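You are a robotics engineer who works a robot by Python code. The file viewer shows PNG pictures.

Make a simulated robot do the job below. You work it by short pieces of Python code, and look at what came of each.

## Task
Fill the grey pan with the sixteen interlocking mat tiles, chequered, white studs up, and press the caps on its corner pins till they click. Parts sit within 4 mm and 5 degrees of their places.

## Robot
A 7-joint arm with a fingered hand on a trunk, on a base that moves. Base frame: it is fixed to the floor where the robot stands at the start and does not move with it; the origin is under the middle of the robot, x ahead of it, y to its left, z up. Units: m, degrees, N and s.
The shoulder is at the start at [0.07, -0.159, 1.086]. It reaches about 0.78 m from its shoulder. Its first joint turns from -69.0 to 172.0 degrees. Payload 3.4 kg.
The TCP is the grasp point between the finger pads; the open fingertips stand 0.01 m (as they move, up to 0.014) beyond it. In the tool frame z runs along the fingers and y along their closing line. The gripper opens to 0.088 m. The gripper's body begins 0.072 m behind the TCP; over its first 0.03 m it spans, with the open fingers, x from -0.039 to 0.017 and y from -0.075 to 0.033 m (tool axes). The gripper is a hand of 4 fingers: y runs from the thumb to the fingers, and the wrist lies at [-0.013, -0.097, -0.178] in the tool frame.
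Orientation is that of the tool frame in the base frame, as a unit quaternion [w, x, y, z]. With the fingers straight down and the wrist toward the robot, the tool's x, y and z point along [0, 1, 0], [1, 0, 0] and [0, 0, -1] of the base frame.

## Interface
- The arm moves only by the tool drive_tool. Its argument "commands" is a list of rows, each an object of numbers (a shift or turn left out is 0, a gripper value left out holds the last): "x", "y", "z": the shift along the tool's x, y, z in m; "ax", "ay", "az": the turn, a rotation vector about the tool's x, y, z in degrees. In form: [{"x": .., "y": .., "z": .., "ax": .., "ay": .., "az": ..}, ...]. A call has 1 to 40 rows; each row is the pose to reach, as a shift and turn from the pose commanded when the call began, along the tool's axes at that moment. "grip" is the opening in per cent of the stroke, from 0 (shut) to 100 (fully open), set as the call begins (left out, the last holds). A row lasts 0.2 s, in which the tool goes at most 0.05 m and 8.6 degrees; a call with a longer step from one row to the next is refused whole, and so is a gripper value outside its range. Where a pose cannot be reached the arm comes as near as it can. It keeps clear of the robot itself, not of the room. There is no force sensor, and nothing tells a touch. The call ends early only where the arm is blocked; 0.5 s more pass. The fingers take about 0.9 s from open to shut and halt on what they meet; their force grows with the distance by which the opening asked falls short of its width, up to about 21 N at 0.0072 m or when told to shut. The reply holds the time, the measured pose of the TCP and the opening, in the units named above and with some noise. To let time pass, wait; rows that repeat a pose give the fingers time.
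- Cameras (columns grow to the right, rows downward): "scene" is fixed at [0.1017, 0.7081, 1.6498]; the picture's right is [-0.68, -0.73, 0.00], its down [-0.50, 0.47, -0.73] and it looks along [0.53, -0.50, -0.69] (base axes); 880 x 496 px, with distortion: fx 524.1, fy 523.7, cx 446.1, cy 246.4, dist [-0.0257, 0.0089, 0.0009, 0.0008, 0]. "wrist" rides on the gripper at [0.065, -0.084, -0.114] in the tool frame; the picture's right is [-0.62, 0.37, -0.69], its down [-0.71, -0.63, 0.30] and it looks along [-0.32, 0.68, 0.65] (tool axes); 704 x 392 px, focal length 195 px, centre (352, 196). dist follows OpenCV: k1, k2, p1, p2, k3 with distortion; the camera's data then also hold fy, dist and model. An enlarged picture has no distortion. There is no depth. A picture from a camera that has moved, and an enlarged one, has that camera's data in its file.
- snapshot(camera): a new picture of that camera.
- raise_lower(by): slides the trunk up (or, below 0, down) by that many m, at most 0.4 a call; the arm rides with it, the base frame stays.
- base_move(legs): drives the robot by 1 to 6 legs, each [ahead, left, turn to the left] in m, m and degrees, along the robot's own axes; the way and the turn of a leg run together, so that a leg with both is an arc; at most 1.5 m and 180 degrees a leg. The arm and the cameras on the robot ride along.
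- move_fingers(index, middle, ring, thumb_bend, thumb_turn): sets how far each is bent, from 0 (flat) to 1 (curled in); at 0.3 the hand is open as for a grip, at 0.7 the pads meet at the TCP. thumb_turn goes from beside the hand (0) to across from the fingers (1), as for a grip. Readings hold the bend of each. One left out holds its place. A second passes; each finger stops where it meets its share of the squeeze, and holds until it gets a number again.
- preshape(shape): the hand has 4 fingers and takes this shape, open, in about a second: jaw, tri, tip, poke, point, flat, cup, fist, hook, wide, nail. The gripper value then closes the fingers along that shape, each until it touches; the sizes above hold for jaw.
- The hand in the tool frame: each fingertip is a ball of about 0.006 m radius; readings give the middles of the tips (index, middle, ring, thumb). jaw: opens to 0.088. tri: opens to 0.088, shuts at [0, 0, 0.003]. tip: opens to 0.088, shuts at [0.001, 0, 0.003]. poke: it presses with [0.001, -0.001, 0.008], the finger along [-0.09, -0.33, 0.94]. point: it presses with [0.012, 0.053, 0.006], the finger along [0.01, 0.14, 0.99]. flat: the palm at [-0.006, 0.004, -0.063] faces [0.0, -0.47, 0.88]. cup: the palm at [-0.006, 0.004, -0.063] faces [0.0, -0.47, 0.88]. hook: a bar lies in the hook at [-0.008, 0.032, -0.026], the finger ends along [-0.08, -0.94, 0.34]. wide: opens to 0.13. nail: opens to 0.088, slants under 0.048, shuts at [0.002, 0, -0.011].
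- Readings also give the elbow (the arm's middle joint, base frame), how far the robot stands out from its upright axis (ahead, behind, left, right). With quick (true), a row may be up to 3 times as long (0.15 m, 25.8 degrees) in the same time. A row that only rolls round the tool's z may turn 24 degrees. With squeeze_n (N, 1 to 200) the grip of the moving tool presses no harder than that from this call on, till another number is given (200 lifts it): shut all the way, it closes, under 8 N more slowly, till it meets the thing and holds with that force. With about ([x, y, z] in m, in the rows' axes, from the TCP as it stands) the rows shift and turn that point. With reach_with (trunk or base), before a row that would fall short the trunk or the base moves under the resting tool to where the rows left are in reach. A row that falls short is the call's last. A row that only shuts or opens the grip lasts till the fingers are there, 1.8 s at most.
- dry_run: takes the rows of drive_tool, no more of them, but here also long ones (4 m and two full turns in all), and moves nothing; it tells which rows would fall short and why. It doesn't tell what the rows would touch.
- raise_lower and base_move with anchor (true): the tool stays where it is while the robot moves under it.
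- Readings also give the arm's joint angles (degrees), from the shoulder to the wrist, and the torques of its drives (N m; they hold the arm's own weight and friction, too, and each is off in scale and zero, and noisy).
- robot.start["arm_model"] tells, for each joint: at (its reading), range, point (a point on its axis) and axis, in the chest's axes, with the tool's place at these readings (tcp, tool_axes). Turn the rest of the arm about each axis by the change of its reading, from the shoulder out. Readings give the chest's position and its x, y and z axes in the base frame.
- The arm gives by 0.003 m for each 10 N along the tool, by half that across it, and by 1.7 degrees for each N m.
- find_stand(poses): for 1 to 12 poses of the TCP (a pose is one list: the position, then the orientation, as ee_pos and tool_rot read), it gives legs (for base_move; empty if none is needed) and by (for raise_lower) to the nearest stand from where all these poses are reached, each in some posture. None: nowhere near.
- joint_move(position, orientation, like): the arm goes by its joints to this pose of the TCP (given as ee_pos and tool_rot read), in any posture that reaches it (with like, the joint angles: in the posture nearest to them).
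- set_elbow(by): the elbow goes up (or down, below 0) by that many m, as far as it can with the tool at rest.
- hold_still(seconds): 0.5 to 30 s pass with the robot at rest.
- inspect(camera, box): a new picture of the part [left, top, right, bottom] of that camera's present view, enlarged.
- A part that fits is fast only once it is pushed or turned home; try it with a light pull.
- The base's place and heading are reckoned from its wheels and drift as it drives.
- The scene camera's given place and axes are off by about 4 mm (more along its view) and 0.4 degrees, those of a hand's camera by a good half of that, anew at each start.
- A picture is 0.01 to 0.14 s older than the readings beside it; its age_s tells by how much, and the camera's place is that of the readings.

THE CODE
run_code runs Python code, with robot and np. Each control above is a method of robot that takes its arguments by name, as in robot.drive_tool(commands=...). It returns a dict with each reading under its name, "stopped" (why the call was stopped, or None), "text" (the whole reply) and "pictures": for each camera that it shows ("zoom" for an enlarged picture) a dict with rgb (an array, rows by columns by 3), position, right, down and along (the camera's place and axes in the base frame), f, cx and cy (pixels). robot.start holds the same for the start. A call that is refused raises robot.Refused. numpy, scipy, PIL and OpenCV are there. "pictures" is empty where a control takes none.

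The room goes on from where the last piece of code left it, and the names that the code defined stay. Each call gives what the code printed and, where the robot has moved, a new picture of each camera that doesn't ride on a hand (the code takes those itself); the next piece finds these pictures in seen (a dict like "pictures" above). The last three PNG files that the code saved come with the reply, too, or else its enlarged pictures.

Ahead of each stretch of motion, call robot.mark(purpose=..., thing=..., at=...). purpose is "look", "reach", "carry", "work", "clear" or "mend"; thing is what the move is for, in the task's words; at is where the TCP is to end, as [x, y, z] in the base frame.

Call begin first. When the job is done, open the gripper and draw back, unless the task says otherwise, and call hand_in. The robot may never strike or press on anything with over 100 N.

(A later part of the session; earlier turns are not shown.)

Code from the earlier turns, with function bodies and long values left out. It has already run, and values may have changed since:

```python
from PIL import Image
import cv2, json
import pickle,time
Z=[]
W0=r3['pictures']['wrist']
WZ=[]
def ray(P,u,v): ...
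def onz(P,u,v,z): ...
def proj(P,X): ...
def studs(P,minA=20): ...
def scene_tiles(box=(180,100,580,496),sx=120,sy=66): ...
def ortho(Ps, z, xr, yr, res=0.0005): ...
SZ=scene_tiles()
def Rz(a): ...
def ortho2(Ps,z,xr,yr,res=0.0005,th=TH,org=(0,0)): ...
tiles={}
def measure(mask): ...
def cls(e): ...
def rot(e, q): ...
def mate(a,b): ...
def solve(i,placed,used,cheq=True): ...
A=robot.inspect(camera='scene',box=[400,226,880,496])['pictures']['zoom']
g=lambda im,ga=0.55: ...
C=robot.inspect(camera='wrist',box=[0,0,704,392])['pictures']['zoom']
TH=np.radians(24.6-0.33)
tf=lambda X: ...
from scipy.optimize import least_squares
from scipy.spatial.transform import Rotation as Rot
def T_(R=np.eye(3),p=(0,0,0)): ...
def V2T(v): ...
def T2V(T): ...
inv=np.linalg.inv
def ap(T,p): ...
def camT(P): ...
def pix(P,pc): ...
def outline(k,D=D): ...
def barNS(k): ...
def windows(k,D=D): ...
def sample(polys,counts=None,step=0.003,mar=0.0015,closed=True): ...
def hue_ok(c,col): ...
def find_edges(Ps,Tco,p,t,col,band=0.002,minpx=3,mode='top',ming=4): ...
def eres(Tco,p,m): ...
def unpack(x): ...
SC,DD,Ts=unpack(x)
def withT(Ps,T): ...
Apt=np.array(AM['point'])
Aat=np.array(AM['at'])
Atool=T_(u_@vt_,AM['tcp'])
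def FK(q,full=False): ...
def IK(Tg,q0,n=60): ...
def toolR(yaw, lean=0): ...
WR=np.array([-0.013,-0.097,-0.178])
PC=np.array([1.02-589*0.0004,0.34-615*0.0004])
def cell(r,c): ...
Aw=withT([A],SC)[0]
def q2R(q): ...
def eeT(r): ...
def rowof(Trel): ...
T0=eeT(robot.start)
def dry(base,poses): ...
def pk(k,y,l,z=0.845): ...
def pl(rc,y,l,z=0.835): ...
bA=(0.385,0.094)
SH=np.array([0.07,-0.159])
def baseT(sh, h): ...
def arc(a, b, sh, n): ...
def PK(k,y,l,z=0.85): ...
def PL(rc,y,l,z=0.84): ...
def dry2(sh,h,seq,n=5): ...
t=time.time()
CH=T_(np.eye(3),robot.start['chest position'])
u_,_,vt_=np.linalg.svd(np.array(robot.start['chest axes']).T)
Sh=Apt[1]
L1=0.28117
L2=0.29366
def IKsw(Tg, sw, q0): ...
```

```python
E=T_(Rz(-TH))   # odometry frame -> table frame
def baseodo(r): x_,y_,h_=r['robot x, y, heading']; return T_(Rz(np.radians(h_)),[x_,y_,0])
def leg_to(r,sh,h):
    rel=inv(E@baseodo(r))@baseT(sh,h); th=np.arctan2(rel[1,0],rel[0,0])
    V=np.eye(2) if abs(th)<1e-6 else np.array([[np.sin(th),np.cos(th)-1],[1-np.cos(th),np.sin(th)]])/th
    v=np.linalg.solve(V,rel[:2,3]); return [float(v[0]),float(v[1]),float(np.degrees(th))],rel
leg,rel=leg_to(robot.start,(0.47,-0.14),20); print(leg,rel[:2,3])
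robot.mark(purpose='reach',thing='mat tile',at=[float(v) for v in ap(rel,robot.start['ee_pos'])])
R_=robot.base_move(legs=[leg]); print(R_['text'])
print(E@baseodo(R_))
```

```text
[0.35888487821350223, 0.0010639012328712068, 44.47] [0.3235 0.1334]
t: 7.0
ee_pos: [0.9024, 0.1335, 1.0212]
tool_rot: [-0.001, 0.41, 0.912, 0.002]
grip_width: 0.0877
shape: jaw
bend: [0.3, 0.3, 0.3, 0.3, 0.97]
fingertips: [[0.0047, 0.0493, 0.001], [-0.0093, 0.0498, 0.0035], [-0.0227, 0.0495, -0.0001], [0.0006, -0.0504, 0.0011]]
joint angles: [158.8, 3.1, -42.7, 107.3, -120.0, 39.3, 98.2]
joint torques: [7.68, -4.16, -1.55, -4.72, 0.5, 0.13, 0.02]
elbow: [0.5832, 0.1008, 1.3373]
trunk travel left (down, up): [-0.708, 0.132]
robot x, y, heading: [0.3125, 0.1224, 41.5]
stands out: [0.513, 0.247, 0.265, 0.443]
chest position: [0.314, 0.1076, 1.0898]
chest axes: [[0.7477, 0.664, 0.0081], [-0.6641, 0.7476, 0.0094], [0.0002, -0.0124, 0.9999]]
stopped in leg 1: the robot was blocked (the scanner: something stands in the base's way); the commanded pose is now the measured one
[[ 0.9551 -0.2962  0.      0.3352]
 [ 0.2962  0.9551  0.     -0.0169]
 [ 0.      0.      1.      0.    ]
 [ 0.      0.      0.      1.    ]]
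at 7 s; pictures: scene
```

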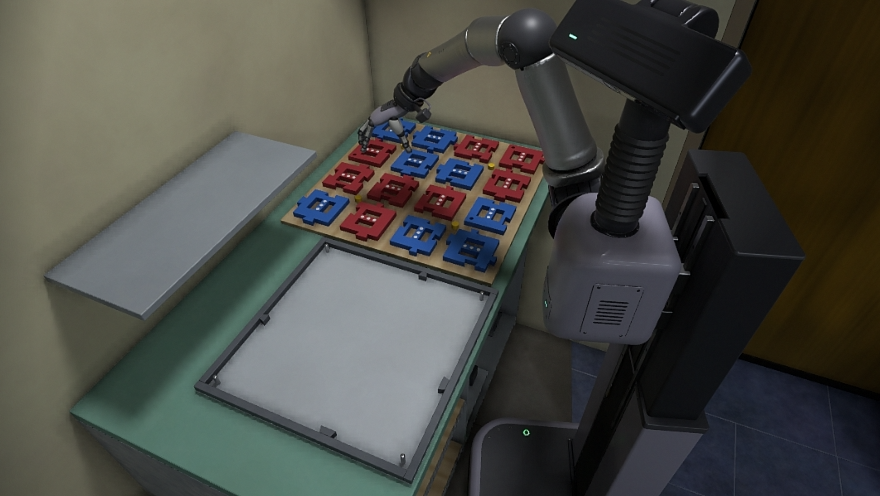

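```python
def wrist_set(zoom=3,region=(0,0,704,392),ov=6):
    w=704/zoom;h=392/zoom; out=[]
    nx=max(1,int(np.ceil((region[2]-region[0]-ov)/(w-ov)-1e-6)));ny=max(1,int(np.ceil((region[3]-region[1]-ov)/(h-ov)-1e-6)))
    for y in np.linspace(region[1],max(region[1],region[3]-h),ny):
        for x_ in np.linspace(region[0],max(region[0],region[2]-w),nx):
            x_=min(x_,704-w);y=min(y,392-h)
            rr=robot.inspect(camera='wrist',box=[float(x_),float(y),float(x_+w),float(y+h)]); out.append(rr['pictures']['zoom'])
    return out
t=time.time(); WS=wrist_set(2.9); print(len(WS),time.time()-t)
def mosaic(Ps,scale=2):
    f0=194.6*scale; u,v=np.meshgrid(np.arange(int(704*scale)),np.arange(int(392*scale))); x_=(u+.5-352*scale)/f0;y_=(v+.5-196*scale)/f0
    out=np.zeros(u.shape+(3,),np.uint8)
    for P in Ps:
        uu=(P['cx']-.5+P['f']*x_).astype(np.float32);vv=(P['cy']-.5+P['f']*y_).astype(np.float32)
        m=(uu>=1)&(vv>=1)&(uu<=P['rgb'].shape[1]-2)&(vv<=P['rgb'].shape[0]-2)
        out[m]=cv2.remap(P['rgb'],uu,vv,cv2.INTER_LINEAR)[m]
    return out
def overlay(img,Tco,p,scale=2,col=(0,255,0)):
    pc=ap(Tco,p); pc=pc[pc[:,2]>0.02]
    for u in pc[:,:2]/pc[:,2:]*194.6*scale+np.array([352,196])*scale-.5:
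        if 0<=u[0]<img.shape[1] and 0<=u[1]<img.shape[0]: cv2.circle(img,(int(round(u[0])),int(round(u[1]))),1 if scale>2.5 else 0,col,-1)
im=g(mosaic(WS),0.7); Wc=E@camT(WS[0])
for k,t in tiles.items(): overlay(im,inv(Wc)@t['T'],t['p'])
Image.fromarray(im).save('a.png')
```

```text
9 6.5815935134887695
at 7 s; pictures: a.png
```

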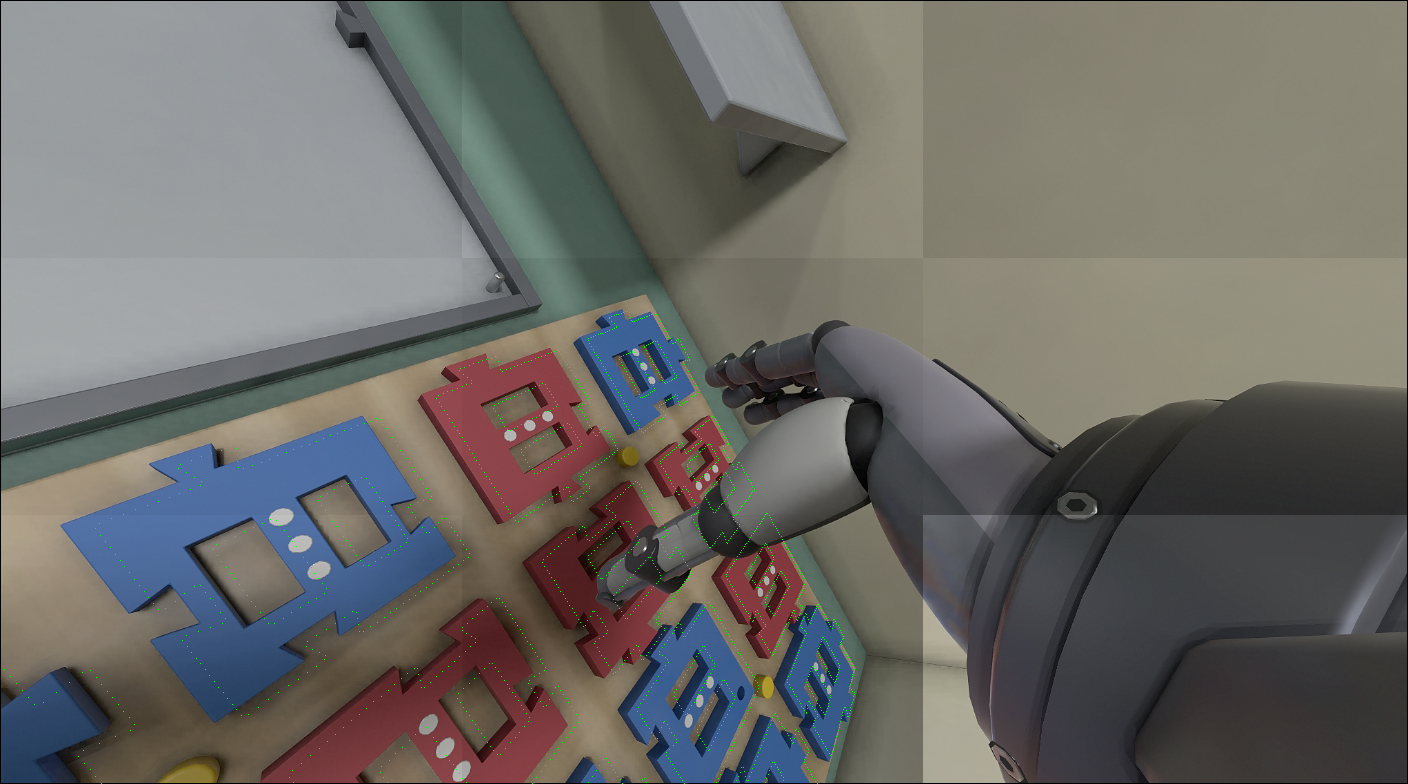

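```python
def fit_cam(Ps,Wc,objs,bands=(0.012,0.008,0.004,0.002,0.001,0.001),verbose=True):
    for band in bands:
        Ms=[(o,find_edges(Ps,inv(Wc)@o['T'],o['p'],o['t'],o['col'],band,mode=o.get('mode','top'))) for o in objs]
        Ms=[(o,m) for o,m in Ms if len(m[0])]
        def f(v):
            Ci=inv(Wc@V2T(v)); return np.concatenate([eres(Ci@o['T'],o['p'],m) for o,m in Ms])
        s=least_squares(f,np.zeros(6),loss='cauchy',f_scale=max(0.3,band*300),x_scale=[1e-3]*3+[3e-3]*3); Wc=Wc@V2T(s.x)
    if verbose: print('n',len(s.fun),'med',np.median(np.abs(s.fun)).round(3),'inl',(np.abs(s.fun)<0.7).sum())
    return Wc
Wf=fit_cam(WS,Wc@np.eye(4),list(tiles.values()))
print(Wf[:3,3]-Wc[:3,3],np.degrees(T2V(Wf@inv(Wc))[3:]))
W0f=fit_cam(WZ[1:],E@camT(WZ[1]),list(tiles.values()))
print(W0f[:3,3]-(E@camT(WZ[1]))[:3,3],np.degrees(T2V(W0f@inv(E@camT(WZ[1])))[3:]))
im=g(mosaic(WS),0.7)
for k,t in tiles.items(): overlay(im,inv(Wf)@t['T'],t['p'])
Image.fromarray(im).save('a.png')
def tri(rays):
    A_=sum(np.eye(3)-np.outer(d,d)/(d@d) for o,d in rays); b_=sum((np.eye(3)-np.outer(d,d)/(d@d))@o for o,d in rays); X=np.linalg.solve(A_,b_)
    return X,[np.linalg.norm(np.cross(X-o,d))/np.linalg.norm(d) for o,d in rays]
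def wray(W,u,v,scale=2): return W[:3,3],W[:3,:3]@[(u+.5-352*scale)/194.6/scale,(v+.5-196*scale)/194.6/scale,1]
def sray(P,u,v): return SC[:3,3],SC[:3,:3]@[(u+.5-P['cx'])/P['f'],(v+.5-P['cy'])/P['f'],1]
X,e=tri([wray(Wf,728,101),sray(Z[0],249,279)]);print('shelf corner top',X,e)
X,e=tri([wray(Wf,713,121),sray(Z[0],255,313)]);print('shelf corner bottom',X,e)
```

```text
n 1968 med 0.12 inl 1898
[ 0.0072 -0.0068  0.0008] [0.3182 0.2013 0.2218]
n 678 med 0.233 inl 567
[-0.003  -0.0089  0.0007] [ 0.3407 -0.2016 -0.1318]
shelf corner top [ 0.9774 -0.1292  1.0689] [np.float64(0.00048791031543676843), np.float64(0.0004879103154370602)]
shelf corner bottom [ 0.9781 -0.1292  1.0567] [np.float64(0.0008984379420733962), np.float64(0.0008984379420735585)]
at 7 s; pictures: a.png
```

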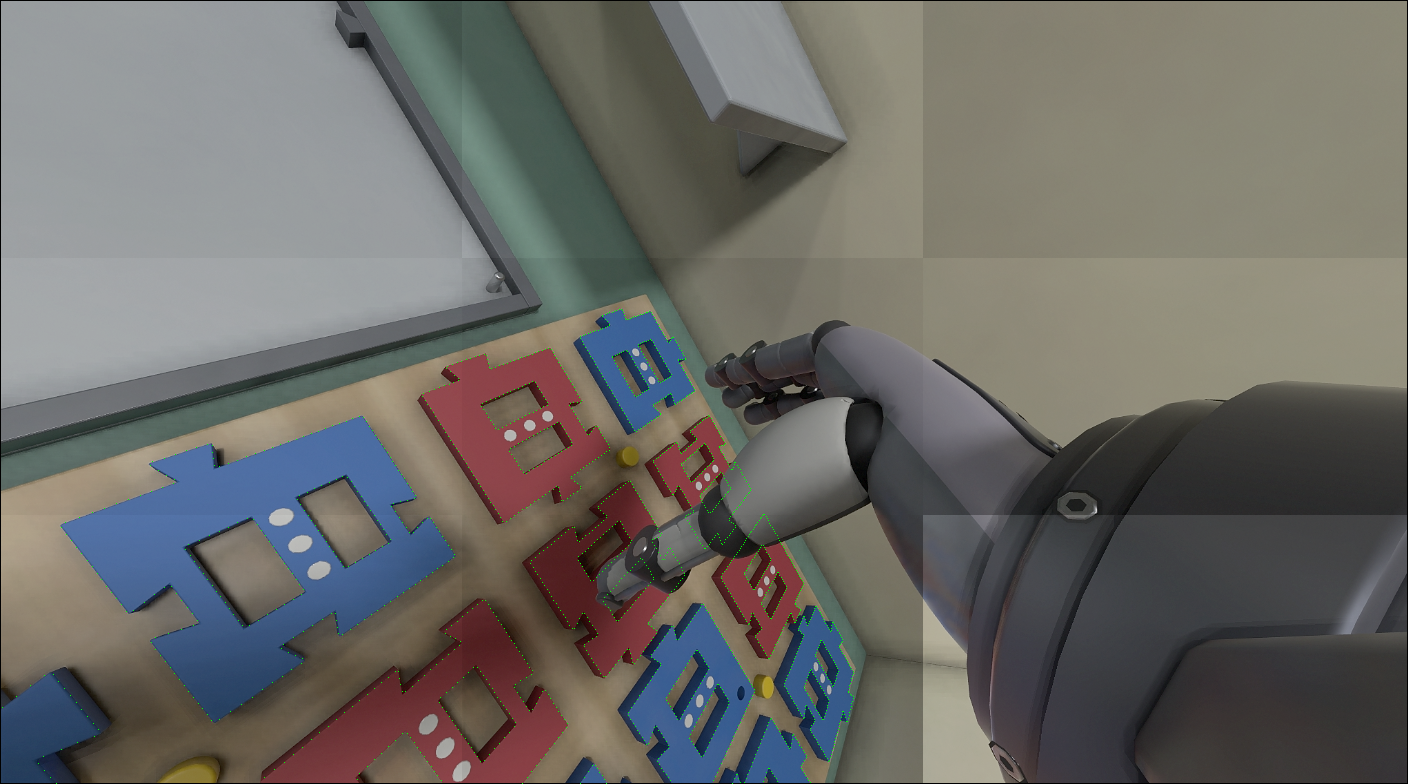

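```python
def szoom(X,zoom=6):
    pc=ap(inv(SC),X); xn=pc[:2]/pc[2]; r2=xn@xn; xn=xn*(1-0.0257*r2+0.0089*r2*r2)
    u=446.1+524.1*xn[0];v=246.4+523.7*xn[1]; w=880/zoom;h=496/zoom
    l=float(np.clip(u-w/2,0,880-w));t_=float(np.clip(v-h/2,0,496-h))
    return robot.inspect(camera='scene',box=[l,t_,l+w,t_+h])['pictures']['zoom']
def wzoom(Wc,X,zoom=6):
    pc=ap(inv(Wc),X); u,v=pc[:2]/pc[2]*194.6+[352,196]; w=704/zoom;h=392/zoom
    l=float(np.clip(u-w/2,0,704-w));t_=float(np.clip(v-h/2,0,392-h))
    return robot.inspect(camera='wrist',box=[l,t_,l+w,t_+h])['pictures']['zoom']
ptabs=[(0,-0.036,0),(1,0.05,0),(2,0.036,0.01),(3,-0.05,0.01)] # side, clockwise offset, extra width
def pan_geom(w,H,Hp):
    tabs=[];bots=[]
    for s,o,e in ptabs:
        n=Rz(-s*np.pi/2)@[1,0,0]; t=Rz(-s*np.pi/2)@[0,-1,0]; nk=0.011+e;hd=0.019+e
        tabs.append(np.array([w*n+(o+nk/2)*t,(w-.012)*n+(o+hd/2)*t,(w-.012)*n+(o-hd/2)*t,w*n+(o-nk/2)*t])+[0,0,Hp])
    return tabs
PZ=[szoom(np.r_[PC,0.836]+(Rz(-s*np.pi/2)@[0.195,-o,0])) for s,o,e in ptabs]
WP=[wzoom(Wf,np.r_[PC,0.836]+[0.195,0.036,0]),wzoom(Wf,np.r_[PC,0.836]+[0.186,-0.186,0])]
Image.fromarray(np.vstack([g(PZ[0]['rgb'][100:400],0.6),g(PZ[1]['rgb'][100:400],0.6),g(PZ[3]['rgb'][100:400],0.6)])).save('a.png')
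Image.fromarray(np.vstack([g(p['rgb'],0.6) for p in WP])).save('b.png')
```

```text
at 7 s; pictures: a.png, b.png
```

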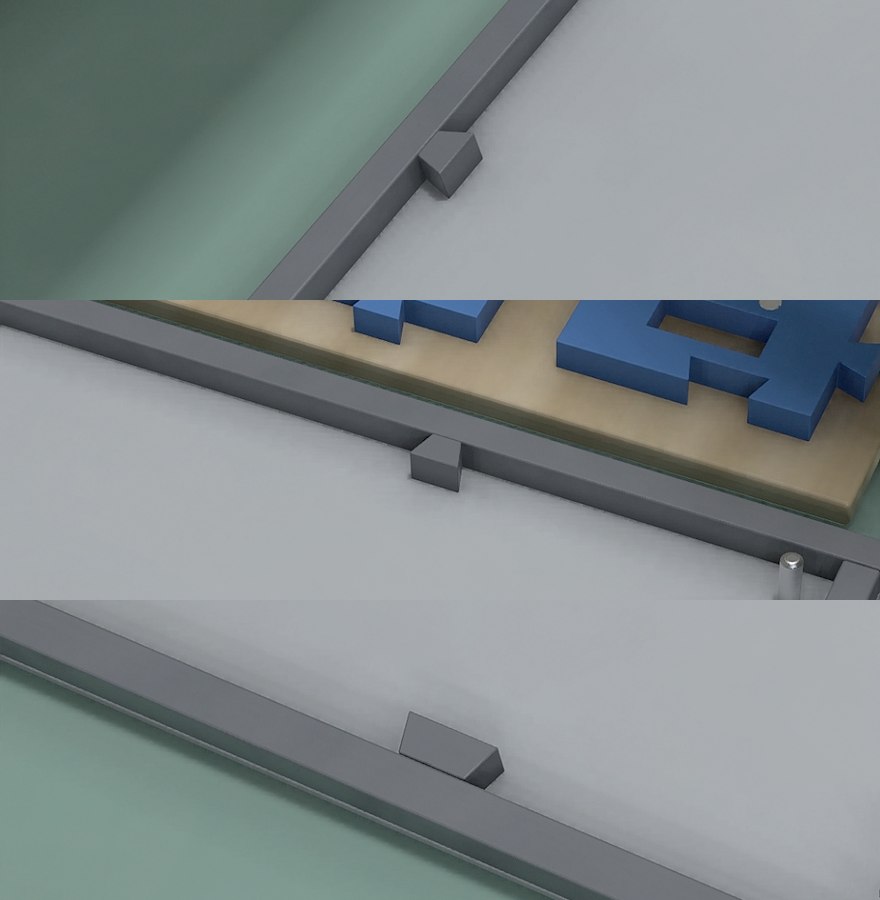

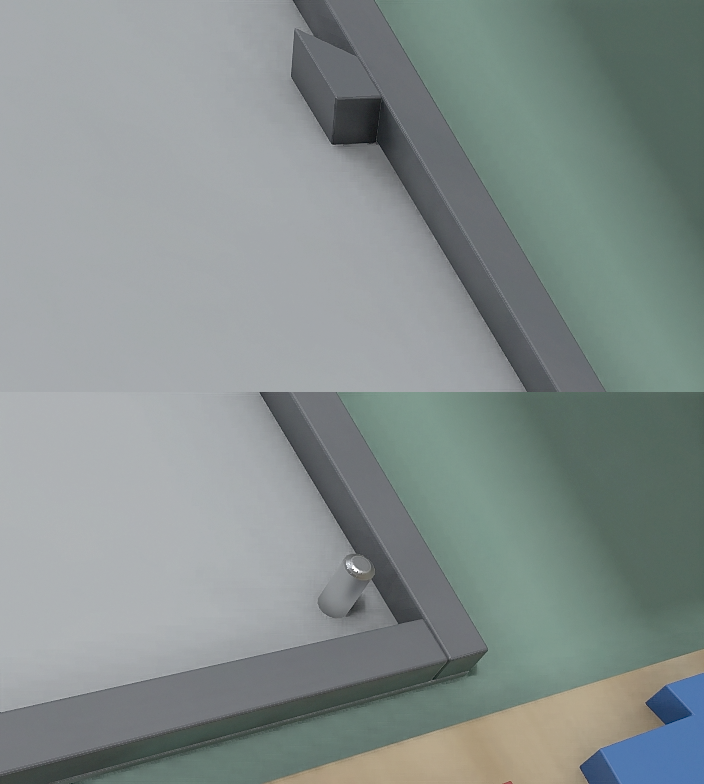

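```python
PD=dict(w=0.2004,H=0.014,Hp=0.014,th=0.013,r=0.0008,dep=0.012,ex=0.0)
def pan_edges(cam,PD=PD,step=0.004,skip=None):
    """silhouette edges of the pan in pan frame (floor z=0) seen from cam; material to the right of t. returns p,t,kind(0 inner,1 outer)"""
    P=[];Tn=[];K=[]
    def add(a,b,n,kind,ztop,r,mar=0.0015):
        # face from a to b (xy), outward normal is left of a->b
        t=(b-a)/np.linalg.norm(b-a); o=np.cross([0,0,1],t); L=np.linalg.norm(b-a)
        s=np.linspace(mar/L,1-mar/L,n); p=a+s[:,None]*(b-a)
        if (cam-a)@o>0:
            if kind==1: p=p+[0,0,5]   # not used
        else:
            c=p+[0,0,ztop-r]-r*o; d=cam-c[0]; d=d-(d@t)*t; d/=np.linalg.norm(d); nn=np.cross(d,t); nn*=np.sign(nn@o); p=c+r*nn
        P.append(p);Tn.append(np.tile(t,(n,1)));K.append(np.full(n,kind))
    w=PD['w']
    for s,o,e in ptabs:
        n=Rz(-s*np.pi/2)@[1,0,0]; t=Rz(-s*np.pi/2)@[0,-1,0]; nk=0.011+e+PD['ex'];hd=0.019+e+PD['ex'];dp=PD['dep']
        add(w*n+0.198*t,w*n+(o+.022)*t,40,0,PD['H'],PD['r']); add(w*n+(o-.022)*t,w*n-0.198*t,40,0,PD['H'],PD['r'])
        q=[w*n+(o+nk/2)*t,(w-dp)*n+(o+hd/2)*t,(w-dp)*n+(o-hd/2)*t,w*n+(o-nk/2)*t]
        for a,b,m in zip(q[:-1],q[1:],(8,14,8)): add(a,b,m,2,PD['Hp'],0)
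        W=w+PD['th']; add(W*n-0.21*t,W*n+0.21*t,80,1,PD['H'],PD['r'])
    return np.vstack(P),np.vstack(Tn),np.concatenate(K)
def pan_match(Ps,Cam,TP,PD,band):
    p,t,K=pan_edges(ap(inv(TP),Cam[:3,3]),PD); out=[]
    for sel,mode in ((K!=1,'lighter'),(K==1,'any')):
        ii=np.nonzero(sel&(p[:,2]<1))[0]; m=find_edges(Ps,inv(Cam)@TP,p[ii],t[ii],'G',band,mode=mode,ming=6); out.append((ii[m[0]],m[1],m[2]))
    return tuple(np.concatenate([o[i] for o in out]) for i in range(3))
pk_=['w','H','Hp','th','r','dep','ex']
xp=np.r_[PC,0.824,0,[PD[q] for q in pk_]]
def unp(xp): return T_(Rz(xp[3]),xp[:3]),dict(zip(pk_,xp[4:]))
sets=[(SZ+PZ,SC),(WS+WP,Wf)]
for band in (0.003,0.002,0.001,0.0007):
    TP,PD_=unp(xp); Ms=[pan_match(Ps,Cm,TP,PD_,band) for Ps,Cm in sets]
    def f(xp):
        TP,PD_=unp(xp)
        return np.concatenate([eres(inv(Cm)@TP,pan_edges(ap(inv(TP),Cm[:3,3]),PD_)[0],m) for (Ps,Cm),m in zip(sets,Ms)]+[[(xp[8]-0.0008)*3e3]])
    s=least_squares(f,xp,loss='cauchy',f_scale=max(0.3,band*300),x_scale=0.001); xp=s.x
    print([len(m[0]) for m in Ms],np.median(np.abs(s.fun)).round(3),xp[:3],np.degrees(xp[3]).round(3),(xp[4:]*1000).round(2))
TP,PD_=unp(xp)
o=0
for (Ps,Cm),m in zip(sets,Ms):
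    r=s.fun[o:o+len(m[0])];o+=len(m[0]); seg=np.searchsorted(np.cumsum([40,40,8,14,8,80]*4),m[0],side='right')
    print([(int(q),int((seg==q).sum()),round(float(np.median(r[seg==q])),2)) for q in np.unique(seg)])
```

```text
[576, 158] 0.107 [0.7836 0.0952 0.8246] -0.009 [200.56  12.24  13.47  13.33  -1.48  12.16  -0.18]
[572, 156] 0.104 [0.7836 0.0952 0.8246] -0.008 [200.57  12.02  13.49  13.32  -1.82  12.17  -0.22]
[567, 155] 0.091 [0.7836 0.0952 0.8245] -0.008 [200.61  12.1   13.62  13.2   -1.93  12.19  -0.34]
[567, 154] 0.092 [0.7836 0.0952 0.8245] -0.008 [200.61  12.04  13.62  13.21  -1.99  12.18  -0.34]
[(0, 40, -0.06), (1, 39, 0.09), (3, 14, 0.3), (4, 8, -0.06), (5, 80, -0.07), (6, 39, -0.14), (7, 39, -0.03), (8, 8, -0.6), (9, 14, -0.15), (10, 1, -2.04), (11, 80, 0.0), (12, 40, 0.03), (13, 37, -0.0), (14, 5, -0.23), (15, 14, 0.05), (16, 8, 0.04), (18, 36, -0.01), (19, 38, -0.03), (20, 8, 0.1), (21, 14, -0.07), (22, 5, -0.34)]
[(0, 38, 0.01), (1, 2, -0.05), (2, 8, 0.33), (3, 14, -0.02), (4, 2, -0.07), (5, 52, 0.05), (7, 38, 0.06)]
at 7 s; pictures: none, as the robot has not moved
```

```python
PD=dict(w=0.2006,H=0.0134,Hp=0.0136,th=0.0132,r=0.0006,dep=0.01218,ex=-0.0003)
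def f(v):
    P2=dict(PD,H=v[4],w=v[5],th=v[6],Hp=v[7]);TP=T_(Rz(v[3]),v[:3])
    return np.concatenate([eres(inv(Cm)@TP,pan_edges(ap(inv(TP),Cm[:3,3]),P2)[0],m) for (Ps,Cm),m in zip(sets,Ms)])
s=least_squares(f,np.r_[xp[:4],0.0134,0.2006,0.0132,0.0136],loss='cauchy',f_scale=0.3,x_scale=0.001); print(s.x*1000,np.median(np.abs(s.fun)))
TP=T_(Rz(s.x[3]),s.x[:3]); PD.update(H=s.x[4],w=s.x[5],th=s.x[6],Hp=s.x[7]); PC=TP[:2,3].copy()
XN=inv(eeT(R_))@camT(WS[0]); print(XN)
CAL=[dict(stand=1,C=camT(WS[0]),W=Wf,T=eeT(R_))]
dE=Wf@inv(camT(WS[0])); yaw=np.arctan2(dE[1,0]-dE[0,1],dE[0,0]+dE[1,1]); E=T_(Rz(yaw)); E[:3,3]=Wf[:3,3]-E[:3,:3]@camT(WS[0])[:3,3]
print(np.degrees(yaw),E[:3,3]); print(ap(E@baseodo(R_),np.r_[SH,0]))
robot.mark(purpose='reach',thing='mat tile',at=[float(v) for v in ap(inv(E),tiles[2,0]['T'][:3,3])])
R_=robot.preshape(shape='tri'); print(R_['text'])
Image.fromarray(g(robot.inspect(camera='wrist',box=[250,130,530,330])['pictures']['zoom']['rgb'],0.7)).save('a.png')
Image.fromarray(g(szoom(ap(E,R_['ee_pos'])+[0,0,0.04],5)['rgb'],0.7)).save('b.png')
```

```text
[783.6676  95.2077 824.5319  -0.08    13.9742 200.5625  13.0372  13.5003] 0.10087457563543958
[[-0.6189 -0.7144 -0.3265  0.0629]
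 [ 0.3679 -0.6309  0.6831 -0.0822]
 [-0.694   0.3027  0.6533 -0.1139]
 [ 0.      0.      0.      1.    ]]
-24.04819314244623 [ 0.0064 -0.0098  0.0008]
[ 0.4561 -0.156   0.0008]
t: 7.9
ee_pos: [0.9024, 0.1335, 1.0212]
tool_rot: [-0.001, 0.41, 0.912, 0.002]
grip_width: 0.0867
shape: tri
bend: [0.31, 0.3, 0.92, 0.3, 0.97]
fingertips: [[0.0071, 0.0488, 0.0018], [-0.0079, 0.0505, 0.0035], [-0.0204, -0.0051, -0.0427], [0.0006, -0.0504, 0.0011]]
joint angles: [158.8, 3.1, -42.7, 107.3, -120.0, 39.3, 98.2]
joint torques: [7.65, -4.13, -1.52, -4.76, 0.49, 0.13, -0.01]
elbow: [0.5832, 0.1008, 1.3373]
trunk travel left (down, up): [-0.708, 0.132]
robot x, y, heading: [0.3125, 0.1224, 41.5]
stands out: [0.513, 0.247, 0.265, 0.443]
chest position: [0.314, 0.1077, 1.0898]
chest axes: [[0.7477, 0.664, 0.0081], [-0.6641, 0.7476, 0.0094], [0.0001, -0.0124, 0.9999]]
at 8 s; pictures: scene, a.png, b.png
```

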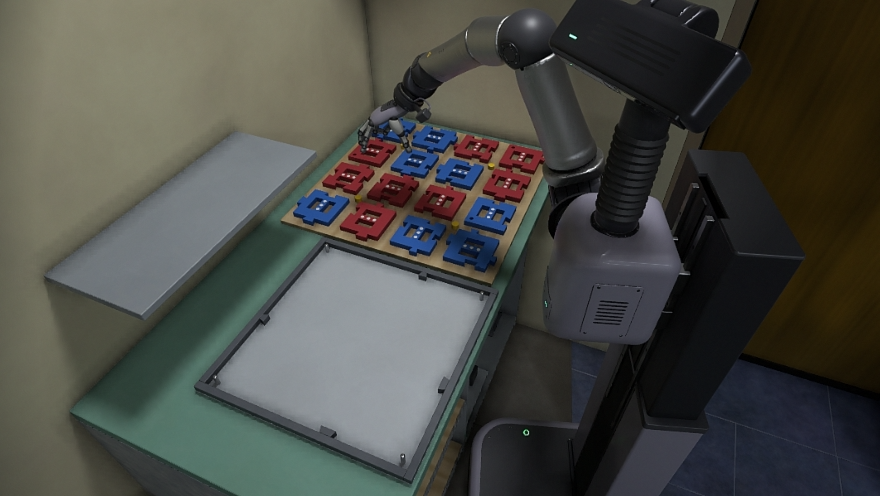

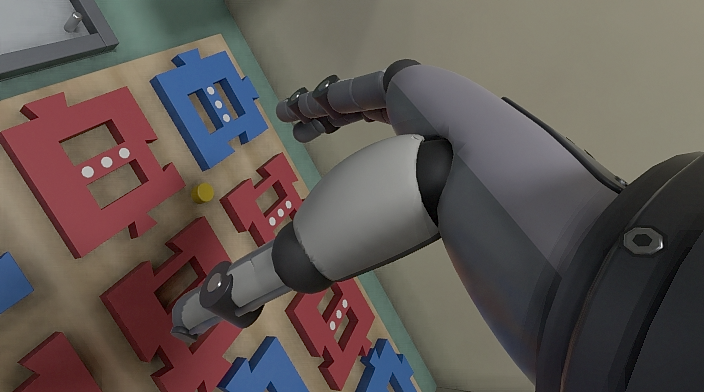

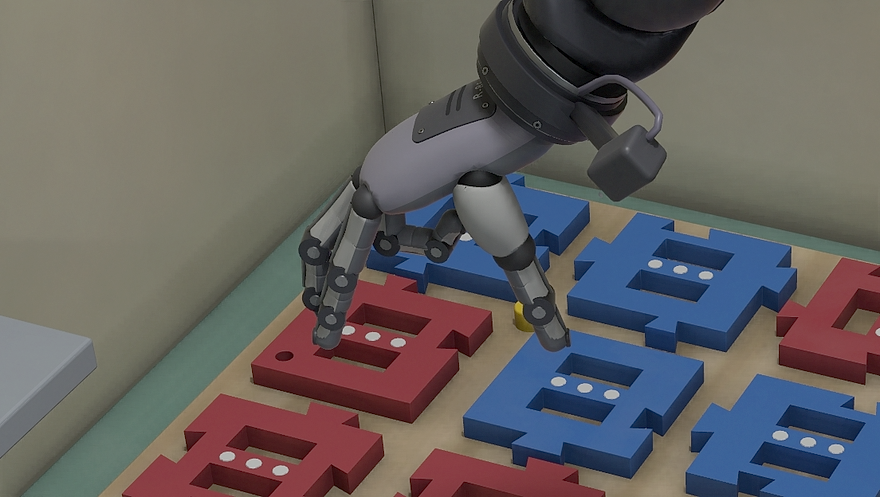

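```python
for i in range(3):
    rr=robot.snapshot(camera='wrist'); P=rr['pictures']['wrist']; print(P['position'],P['right'],P['along'],[k for k in rr if k not in('pictures','text')])
print([p['position'] for p in WS[:3]])
print(inv(eeT(robot.start))@camT(W0))
print(inv(eeT(R_))@camT(P))
def chestT(r):
    u_,_,vt_=np.linalg.svd(np.array(r['chest axes']).T); return T_(u_@vt_,r['chest position'])
for r in (robot.start,R_):
    T=chestT(r)@FK(r['joint angles']); print(T[:3,3],r['ee_pos'],np.degrees(T2V(inv(eeT(r))@T)[3:]))
```

```text
[0.7992 0.1255 1.1351] [ 0.686  -0.2219  0.6929] [ 0.7276  0.212  -0.6525] ['stopped', 'taken']
[0.7992 0.1255 1.1351] [ 0.686  -0.2219  0.6929] [ 0.7276  0.212  -0.6525] ['stopped', 'taken']
[0.7992 0.1255 1.1351] [ 0.686  -0.2219  0.6929] [ 0.7276  0.212  -0.6525] ['stopped', 'taken']
[array([0.7992, 0.1255, 1.1351]), array([0.7992, 0.1255, 1.1351]), array([0.7992, 0.1255, 1.1351])]
[[-0.6214 -0.7139 -0.3229  0.066 ]
 [ 0.3679 -0.6297  0.6842 -0.084 ]
 [-0.6918  0.3064  0.6539 -0.1143]
 [ 0.      0.      0.      1.    ]]
[[-0.6189 -0.7143 -0.3266  0.0629]
 [ 0.3678 -0.631   0.6831 -0.0822]
 [-0.694   0.3026  0.6533 -0.1139]
 [ 0.      0.      0.      1.    ]]
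[ 0.4548 -0.3711  1.0224] [0.4502, -0.384, 1.0205] [ 0.2142 -0.6017 -0.0651]
[0.8994 0.146  1.0224] [0.9024, 0.1335, 1.0212] [ 0.4336 -0.7972 -0.089 ]
at 8 s; pictures: none, as the robot has not moved
```

```python
def ik_world(Tw,sw,r,q0): return IKsw(inv(E@chestT(r))@Tw,sw,q0)
Tg=T_(toolR(0,0),tiles[2,1]['T'][:3,3]+[0,0,0.07])
q0=np.array(R_['joint angles'])
for sw in (20,35,50,65):
    q=ik_world(Tg,sw,R_,[150,40,0,110,-80,-25,20]); 
    Tp=T_(toolR(90,0),np.r_[cell(1,3),0.85]); q2=ik_world(Tp,sw,R_,q)
    path=[E@chestT(R_)@FK(q0+(q-q0)*s_) for s_ in np.linspace(0,1,6)]
    print(sw,q.round(0),q2.round(0)); print('   ',[p[:3,3].round(3).tolist() for p in path],[round(float(np.degrees(np.arccos(-p[2,2])))) for p in path])
```

```text
20 [ 182.   32.  -52.  125. -117.    4.   75.] [ 137.   29.   -0.  104. -151.   35.   62.]
    [[0.887, -0.243, 1.023], [0.875, -0.281, 1.014], [0.858, -0.311, 0.996], [0.839, -0.332, 0.973], [0.817, -0.341, 0.946], [0.795, -0.339, 0.916]] [1, 3, 4, 4, 2, 0]
35 [ 195.   40.  -54.  125.  100.   10. -150.] [ 136.   41.    9.  104.  363.  -32. -458.]
    [[0.887, -0.243, 1.023], [0.935, -0.294, 1.078], [0.923, -0.39, 1.089], [0.865, -0.445, 1.032], [0.813, -0.416, 0.956], [0.795, -0.339, 0.916]] [1, 29, 40, 32, 16, 0]
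50 [211.  48. -58. 125. -91. -23.  34.] [131.  52.  22. 104. -24. -34. -77.]
    [[0.887, -0.243, 1.023], [0.887, -0.309, 1.041], [0.87, -0.361, 1.033], [0.845, -0.387, 1.001], [0.819, -0.379, 0.957], [0.795, -0.339, 0.916]] [1, 11, 16, 14, 8, 0]
65 [230.  54. -66. 125. -97. -36.  32.] [120.  63.  41. 104. -46. -41. -61.]
    [[0.887, -0.243, 1.023], [0.883, -0.331, 1.056], [0.858, -0.397, 1.048], [0.829, -0.422, 1.006], [0.809, -0.399, 0.954], [0.795, -0.339, 0.916]] [1, 14, 19, 16, 9, 0]
at 8 s; pictures: none, as the robot has not moved
```

```python
CMD=eeT(R_)
def shoulder(): return ap(E@baseodo(R_),np.r_[SH,0])[:2]
def yawlean(T):
    y=T[:3,1]; yaw=np.degrees(np.arctan2(y[1],y[0])); M=toolR(yaw).T@T[:3,:3]
    return yaw,-np.degrees(np.arctan2(M[0,2],M[2,2]))
def transfer(Ta,Tb,ztop,up=(0.008,0.022),down=(0.016,0.005,0.0),dyaw=None,sh=None,vmax=0.042,wmax=8.0,polar=1.0):
    """flowing path: lift, arc about the shoulder, sink"""
    sh=shoulder() if sh is None else np.asarray(sh)
    ya,la=yawlean(Ta); yb,lb=yawlean(Tb)
    if dyaw is None: dyaw=yb-ya
    ea=T2V(T_(toolR(ya,la).T@Ta[:3,:3]))[3:]; eb=T2V(T_(toolR(yb,lb).T@Tb[:3,:3]))[3:]
    wa=ap(Ta,WR);wb=ap(Tb,WR); ra,rb=[np.hypot(*(w[:2]-sh)) for w in (wa,wb)]; aa,ab=[np.arctan2(w[1]-sh[1],w[0]-sh[0]) for w in (wa,wb)]
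    za=Ta[2,3]+(up[-1] if len(up) else 0); zb=Tb[2,3]+down[0]; 
    def at(s):
        R=toolR(ya+s*dyaw,la+s*(lb-la))@Rot.from_rotvec(ea+s*(eb-ea)).as_matrix()
        r=ra+s*(rb-ra);a=aa+s*(ab-aa); w=polar*(sh+r*np.array([np.cos(a),np.sin(a)]))+(1-polar)*(wa[:2]+s*(wb[:2]-wa[:2]))
        p=np.r_[w,0]-R@WR; zl=za+s*(zb-za); p[2]=zl+max(0,ztop-zl)*(1-abs(2*s-1)**6)
        return T_(R,p)
    S_=np.linspace(0,1,201); Q=[at(s) for s in S_]
    c=np.r_[0,np.cumsum([max(np.linalg.norm(b[:3,3]-a[:3,3])/vmax,np.degrees(np.linalg.norm(T2V(inv(a)@b)[3:]))/wmax) for a,b in zip(Q[:-1],Q[1:])])]
    n=max(2,int(np.ceil(c[-1]+1.5))); wts=np.ones(n); 
    if n>=5: wts[[0,-1]]=0.45; wts[[1,-2]]=0.8
    cs=np.cumsum(wts)/wts.sum()*c[-1]
    out=[T_(Ta[:3,:3],Ta[:3,3]+[0,0,u]) for u in up]+[at(np.interp(v,c,S_)) for v in cs]+[T_(Tb[:3,:3],Tb[:3,3]+[0,0,d]) for d in down[1:]]
    return out
def clearance(poses):
    m=9
    for T in poses:
        for c,r in ((WR,0.042),([-0.013,-0.065,-0.13],0.042),([0.065,-0.084,-0.12],0.028),([-0.01,0.0,-0.08],0.035)):
            p=ap(T,c); lo=np.array([0.977,-0.129,1.055]);hi=np.array([1.2,0.34,1.07])
            m=min(m,np.linalg.norm(p-np.clip(p,lo,hi))-r,p[1]+0.708-r,1.18-p[0]-r)
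    return m
def rows_for(poses,cmd=None):
    Ci=inv(CMD if cmd is None else cmd)@inv(E); return [rowof(Ci@T) for T in poses]
def dryp(poses): return robot.dry_run(commands=rows_for(poses))['text'].split('\n')[0]
def now(): return E@CMD
def go(poses,purpose=None,thing=None,grip=None,show=True,**kw):
    global CMD,R_
    if purpose: robot.mark(purpose=purpose,thing=thing,at=[float(v) for v in (inv(E)@poses[-1])[:3,3]])
    assert clearance(poses)>0.004,clearance(poses)
    for i in range(0,len(poses),40):
        ch=poses[i:i+40]
        if grip is not None: kw['grip']=grip
        R_=robot.drive_tool(commands=rows_for(ch),**kw); CMD=inv(E)@ch[-1]
        extra=[l for l in R_['text'].split('\n') if l.split(':')[0] not in R_]
        if R_['stopped'] or extra: print('STOP',R_['stopped'],extra)
        if R_['stopped']: CMD=eeT(R_); return False
    if show:
        d=T2V(inv(CMD)@eeT(R_)); print('t',R_['t'],'ee-cmd',(d[:3]*1000).round(1),np.degrees(d[3:]).round(2),'w',R_['grip_width'],'q',R_['joint angles'])
    return True
def gp(k,yaw,lean,dz=0): return T_(toolR(yaw,lean),tiles[k]['T'][:3,3]+[0,0,dz])
def pp(rc,yaw,lean,dz=0): return T_(toolR(yaw,lean),np.r_[cell(*rc),0.838+dz])
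def chain(seq,sub=3):
    cur=now();P=[]
    for T in seq:
        p=transfer(cur,T,0.88); P+=p[2::sub]+[p[-1]]; cur=T
    return P
for seq in ([gp((2,1),0,0),pp((1,3),90,0),gp((3,1),0,-5),pp((0,3),-90,-5)],[gp((1,0),-90,10),pp((0,2),90,10),gp((2,0),0,10)],[gp((2,0),0,10),pp((0,1),90,10),gp((1,1),90,12),pp((1,1),90,12)],[gp((3,3),0,12),pp((0,0),90,12),gp((1,2),-90,0),pp((3,0),90,0)]):
    P=chain(seq,4); print(len(P),round(clearance(P),3),dryp(P))
```

```text
20 0.029 every row is in reach
19 -0.008 would fall short: row 4, 5, 6, 7, 8, 9, 10, 11, 12, 13, 14, 15, 16, 17, 18, 19 (row 4: joint 2, 7 at its end (1 is at the shoulder); short by 0.062 m and 29.0 degrees; another posture of the arm reaches the last pose; with reach_with the robot looks for a place from which the rows are in reach)
20 -0.03 every row is in reach
30 -0.042 would fall short: row 19, 20, 21, 22, 23, 24, 25 (row 19: joint 7 at its end (1 is at the shoulder); short by 0.017 m and 4.0 degrees; another posture of the arm reaches the last pose; with reach_with the robot looks for a place from which the rows are in reach)
at 8 s; pictures: scene
```

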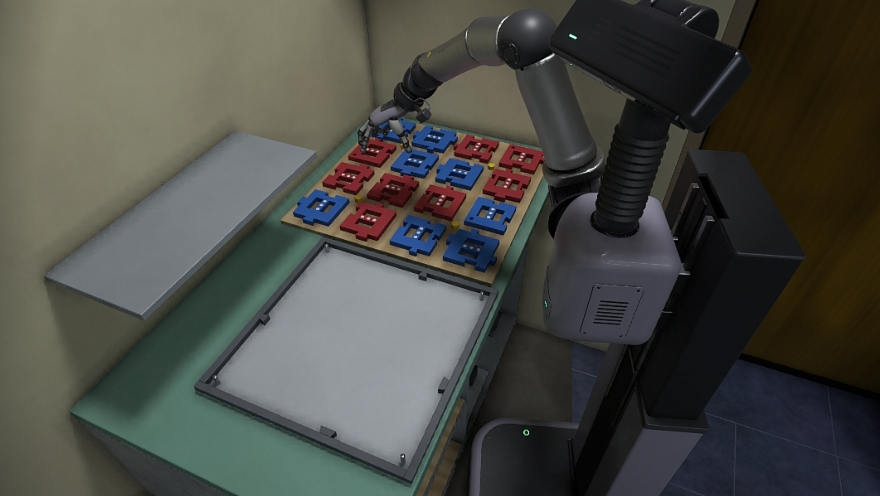

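```python
k=(2,1)
P=transfer(now(),gp(k,0,0,0.022),0.88,up=(),down=(0.012,0.004,0)); print(len(P),dryp(P))
go(P,'reach','mat tile',grip=27); print(R_['text'])
WS=wrist_set(2.9,(0,0,480,392))
Wc=E@camT(WS[0]); Wf=fit_cam(WS,Wc,list(tiles.values()),bands=(0.006,0.003,0.0015,0.001))
CAL.append(dict(stand=1,C=camT(WS[0]),W=Wf,T=eeT(R_),cmd=CMD.copy()))
print(Wf[:3,3]-Wc[:3,3],np.degrees(T2V(Wf@inv(Wc))[3:])); print(inv(eeT(R_))@camT(WS[0]))
im=g(mosaic(WS),0.7)
for t in tiles.values(): overlay(im,inv(Wf)@t['T'],t['p'])
overlay(im,inv(Wf)@Wf@inv(XN),np.array(R_['fingertips']),col=(255,255,0))
Image.fromarray(im[:,:1000]).save('a.png')
Image.fromarray(g(szoom(tiles[k]['T'][:3,3]+[0,0,0.02],6)['rgb'],0.7)).save('b.png')
```

```text
8 every row is in reach
t 10.7 ee-cmd [ 2.5  1.3 -0.4] [ 0.06  0.1  -0.19] w 0.0224 q [148.2, 17.1, -51.0, 126.3, -67.1, 34.3, 43.1]
t: 10.7
ee_pos: [0.8546, 0.0235, 0.8676]
tool_rot: [-0.001, 0.543, 0.84, 0.0]
grip_width: 0.0224
shape: tri
bend: [0.59, 0.59, 0.95, 0.6, 1.0]
fingertips: [[0.0066, 0.0181, 0.004], [-0.0068, 0.0177, 0.0027], [-0.021, -0.0067, -0.0459], [0.0002, -0.0177, 0.0029]]
joint angles: [148.2, 17.1, -51.0, 126.3, -67.1, 34.3, 43.1]
joint torques: [6.31, -5.02, -1.54, -2.54, 0.44, 0.53, -0.01]
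elbow: [0.6523, 0.0732, 1.2992]
joints allow a turn about the tool's z of: [240.0, -310.0]
trunk travel left (down, up): [-0.708, 0.132]
robot x, y, heading: [0.3125, 0.1224, 41.5]
stands out: [0.386, 0.247, 0.265, 0.476]
chest position: [0.314, 0.1075, 1.09]
chest axes: [[0.7477, 0.664, 0.0082], [-0.6641, 0.7476, 0.0095], [0.0002, -0.0126, 0.9999]]
n 1895 med 0.173 inl 1769
[ 0.0005 -0.0007  0.0008] [ 0.3427  0.0176 -0.1109]
[[-0.62   -0.714  -0.3253  0.0656]
 [ 0.3684 -0.631   0.6827 -0.0838]
 [-0.6927  0.3034  0.6543 -0.113 ]
 [ 0.      0.      0.      1.    ]]
at 11 s; pictures: scene, a.png, b.png
```

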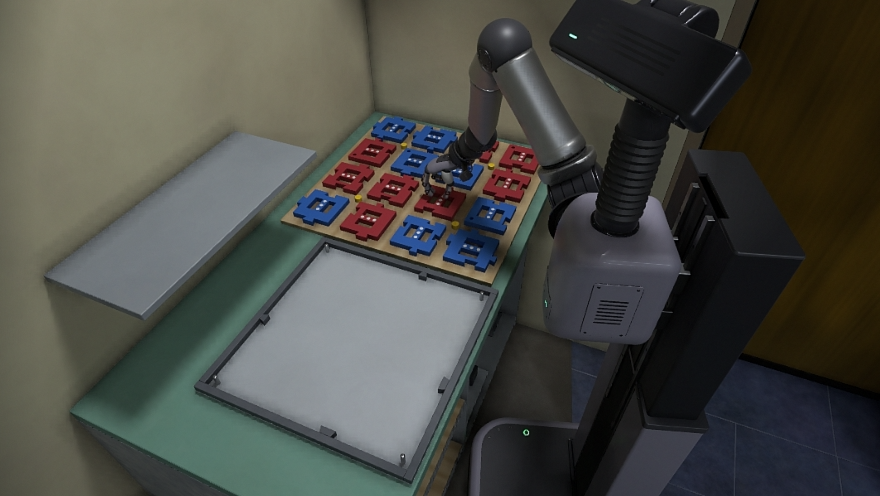

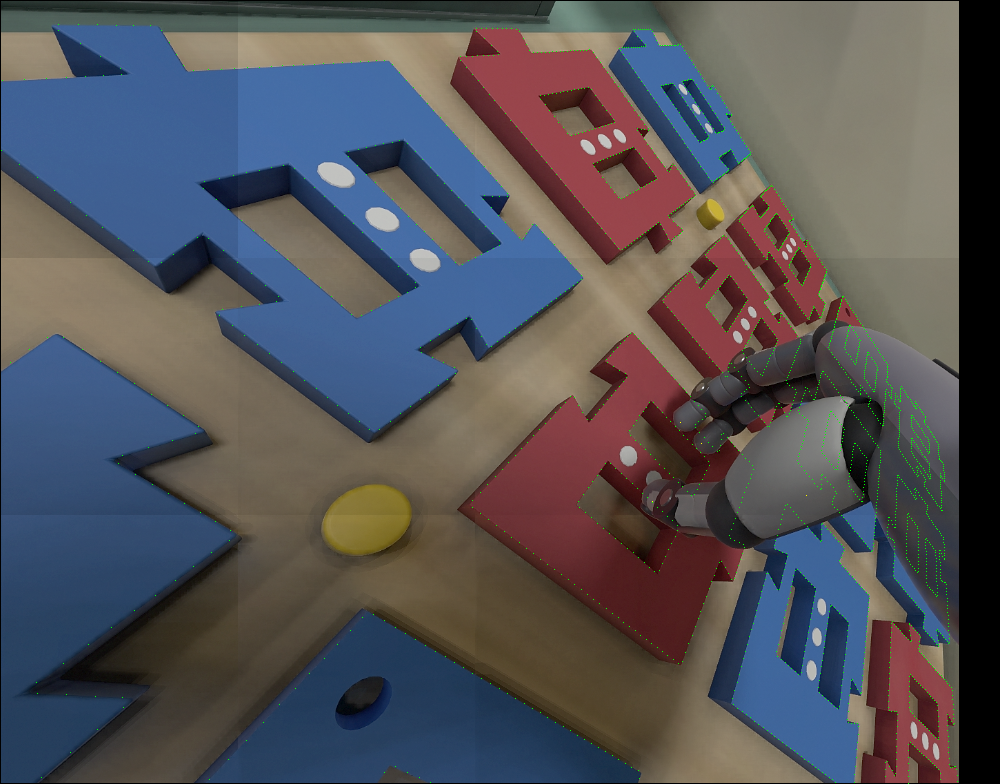

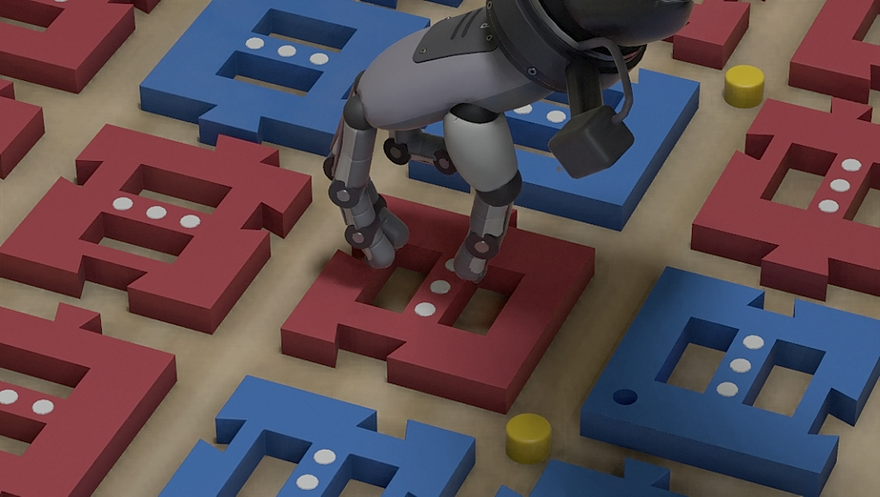

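```python
Xs=[inv(c['T'])@c['C'] for c in CAL]+[inv(eeT(robot.start))@camT(W0)]
XR=Rot.from_matrix([x_[:3,:3] for x_ in Xs]).mean().as_matrix(); XN=T_(XR,[0.065,-0.084,-0.114]); print(XN)
Tt=Wf@inv(XN); print('tool by vision',Tt[:3,3]-tiles[k]['T'][:3,3],np.degrees(T2V(T_(toolR(0).T@Tt[:3,:3]))[3:]))
print('cam reading vs cmd',T2V(inv(CMD)@camT(WS[0])@inv(XN))*[1e3,1e3,1e3,57.3,57.3,57.3])
ft=ap(Tt,np.array(R_['fingertips']))
def circ(P,Cm,pts,r,col=(0,255,0),ga=0.6):
    im=g(P['rgb'],ga).copy()
    for p in pts:
        pc=ap(inv(Cm),p); d=pc/np.linalg.norm(pc); e1=np.cross(d,[0,1,0]);e1/=np.linalg.norm(e1);e2=np.cross(d,e1)
        for a in np.linspace(0,6.28,40):
            u=pix(P,pc+r*(np.cos(a)*e1+np.sin(a)*e2)); cv2.circle(im,(int(round(u[0])),int(round(u[1]))),0,col,-1)
    return im
a_=circ(wzoom(Wf,Tt[:3,3],4),Wf,ft[[0,1,3]],0.006); b_=circ(szoom(Tt[:3,3],6),SC,ft[[0,1,3]],0.006)
Image.fromarray(a_).resize((1408,784)).save('a.png');Image.fromarray(b_[150:350,280:600]).resize((1280,800)).save('b.png')
```

```text
[[-0.6201 -0.7141 -0.3249  0.065 ]
 [ 0.3681 -0.6305  0.6834 -0.084 ]
 [-0.6928  0.3042  0.6538 -0.114 ]
 [ 0.      0.      0.      1.    ]]
tool by vision [0.0017 0.0029 0.0217] [ 0.1267  0.42   -0.0649]
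cam reading vs cmd [ 3.0871  1.3857  0.6278  0.1097  0.0771 -0.1755]
at 11 s; pictures: a.png, b.png
```

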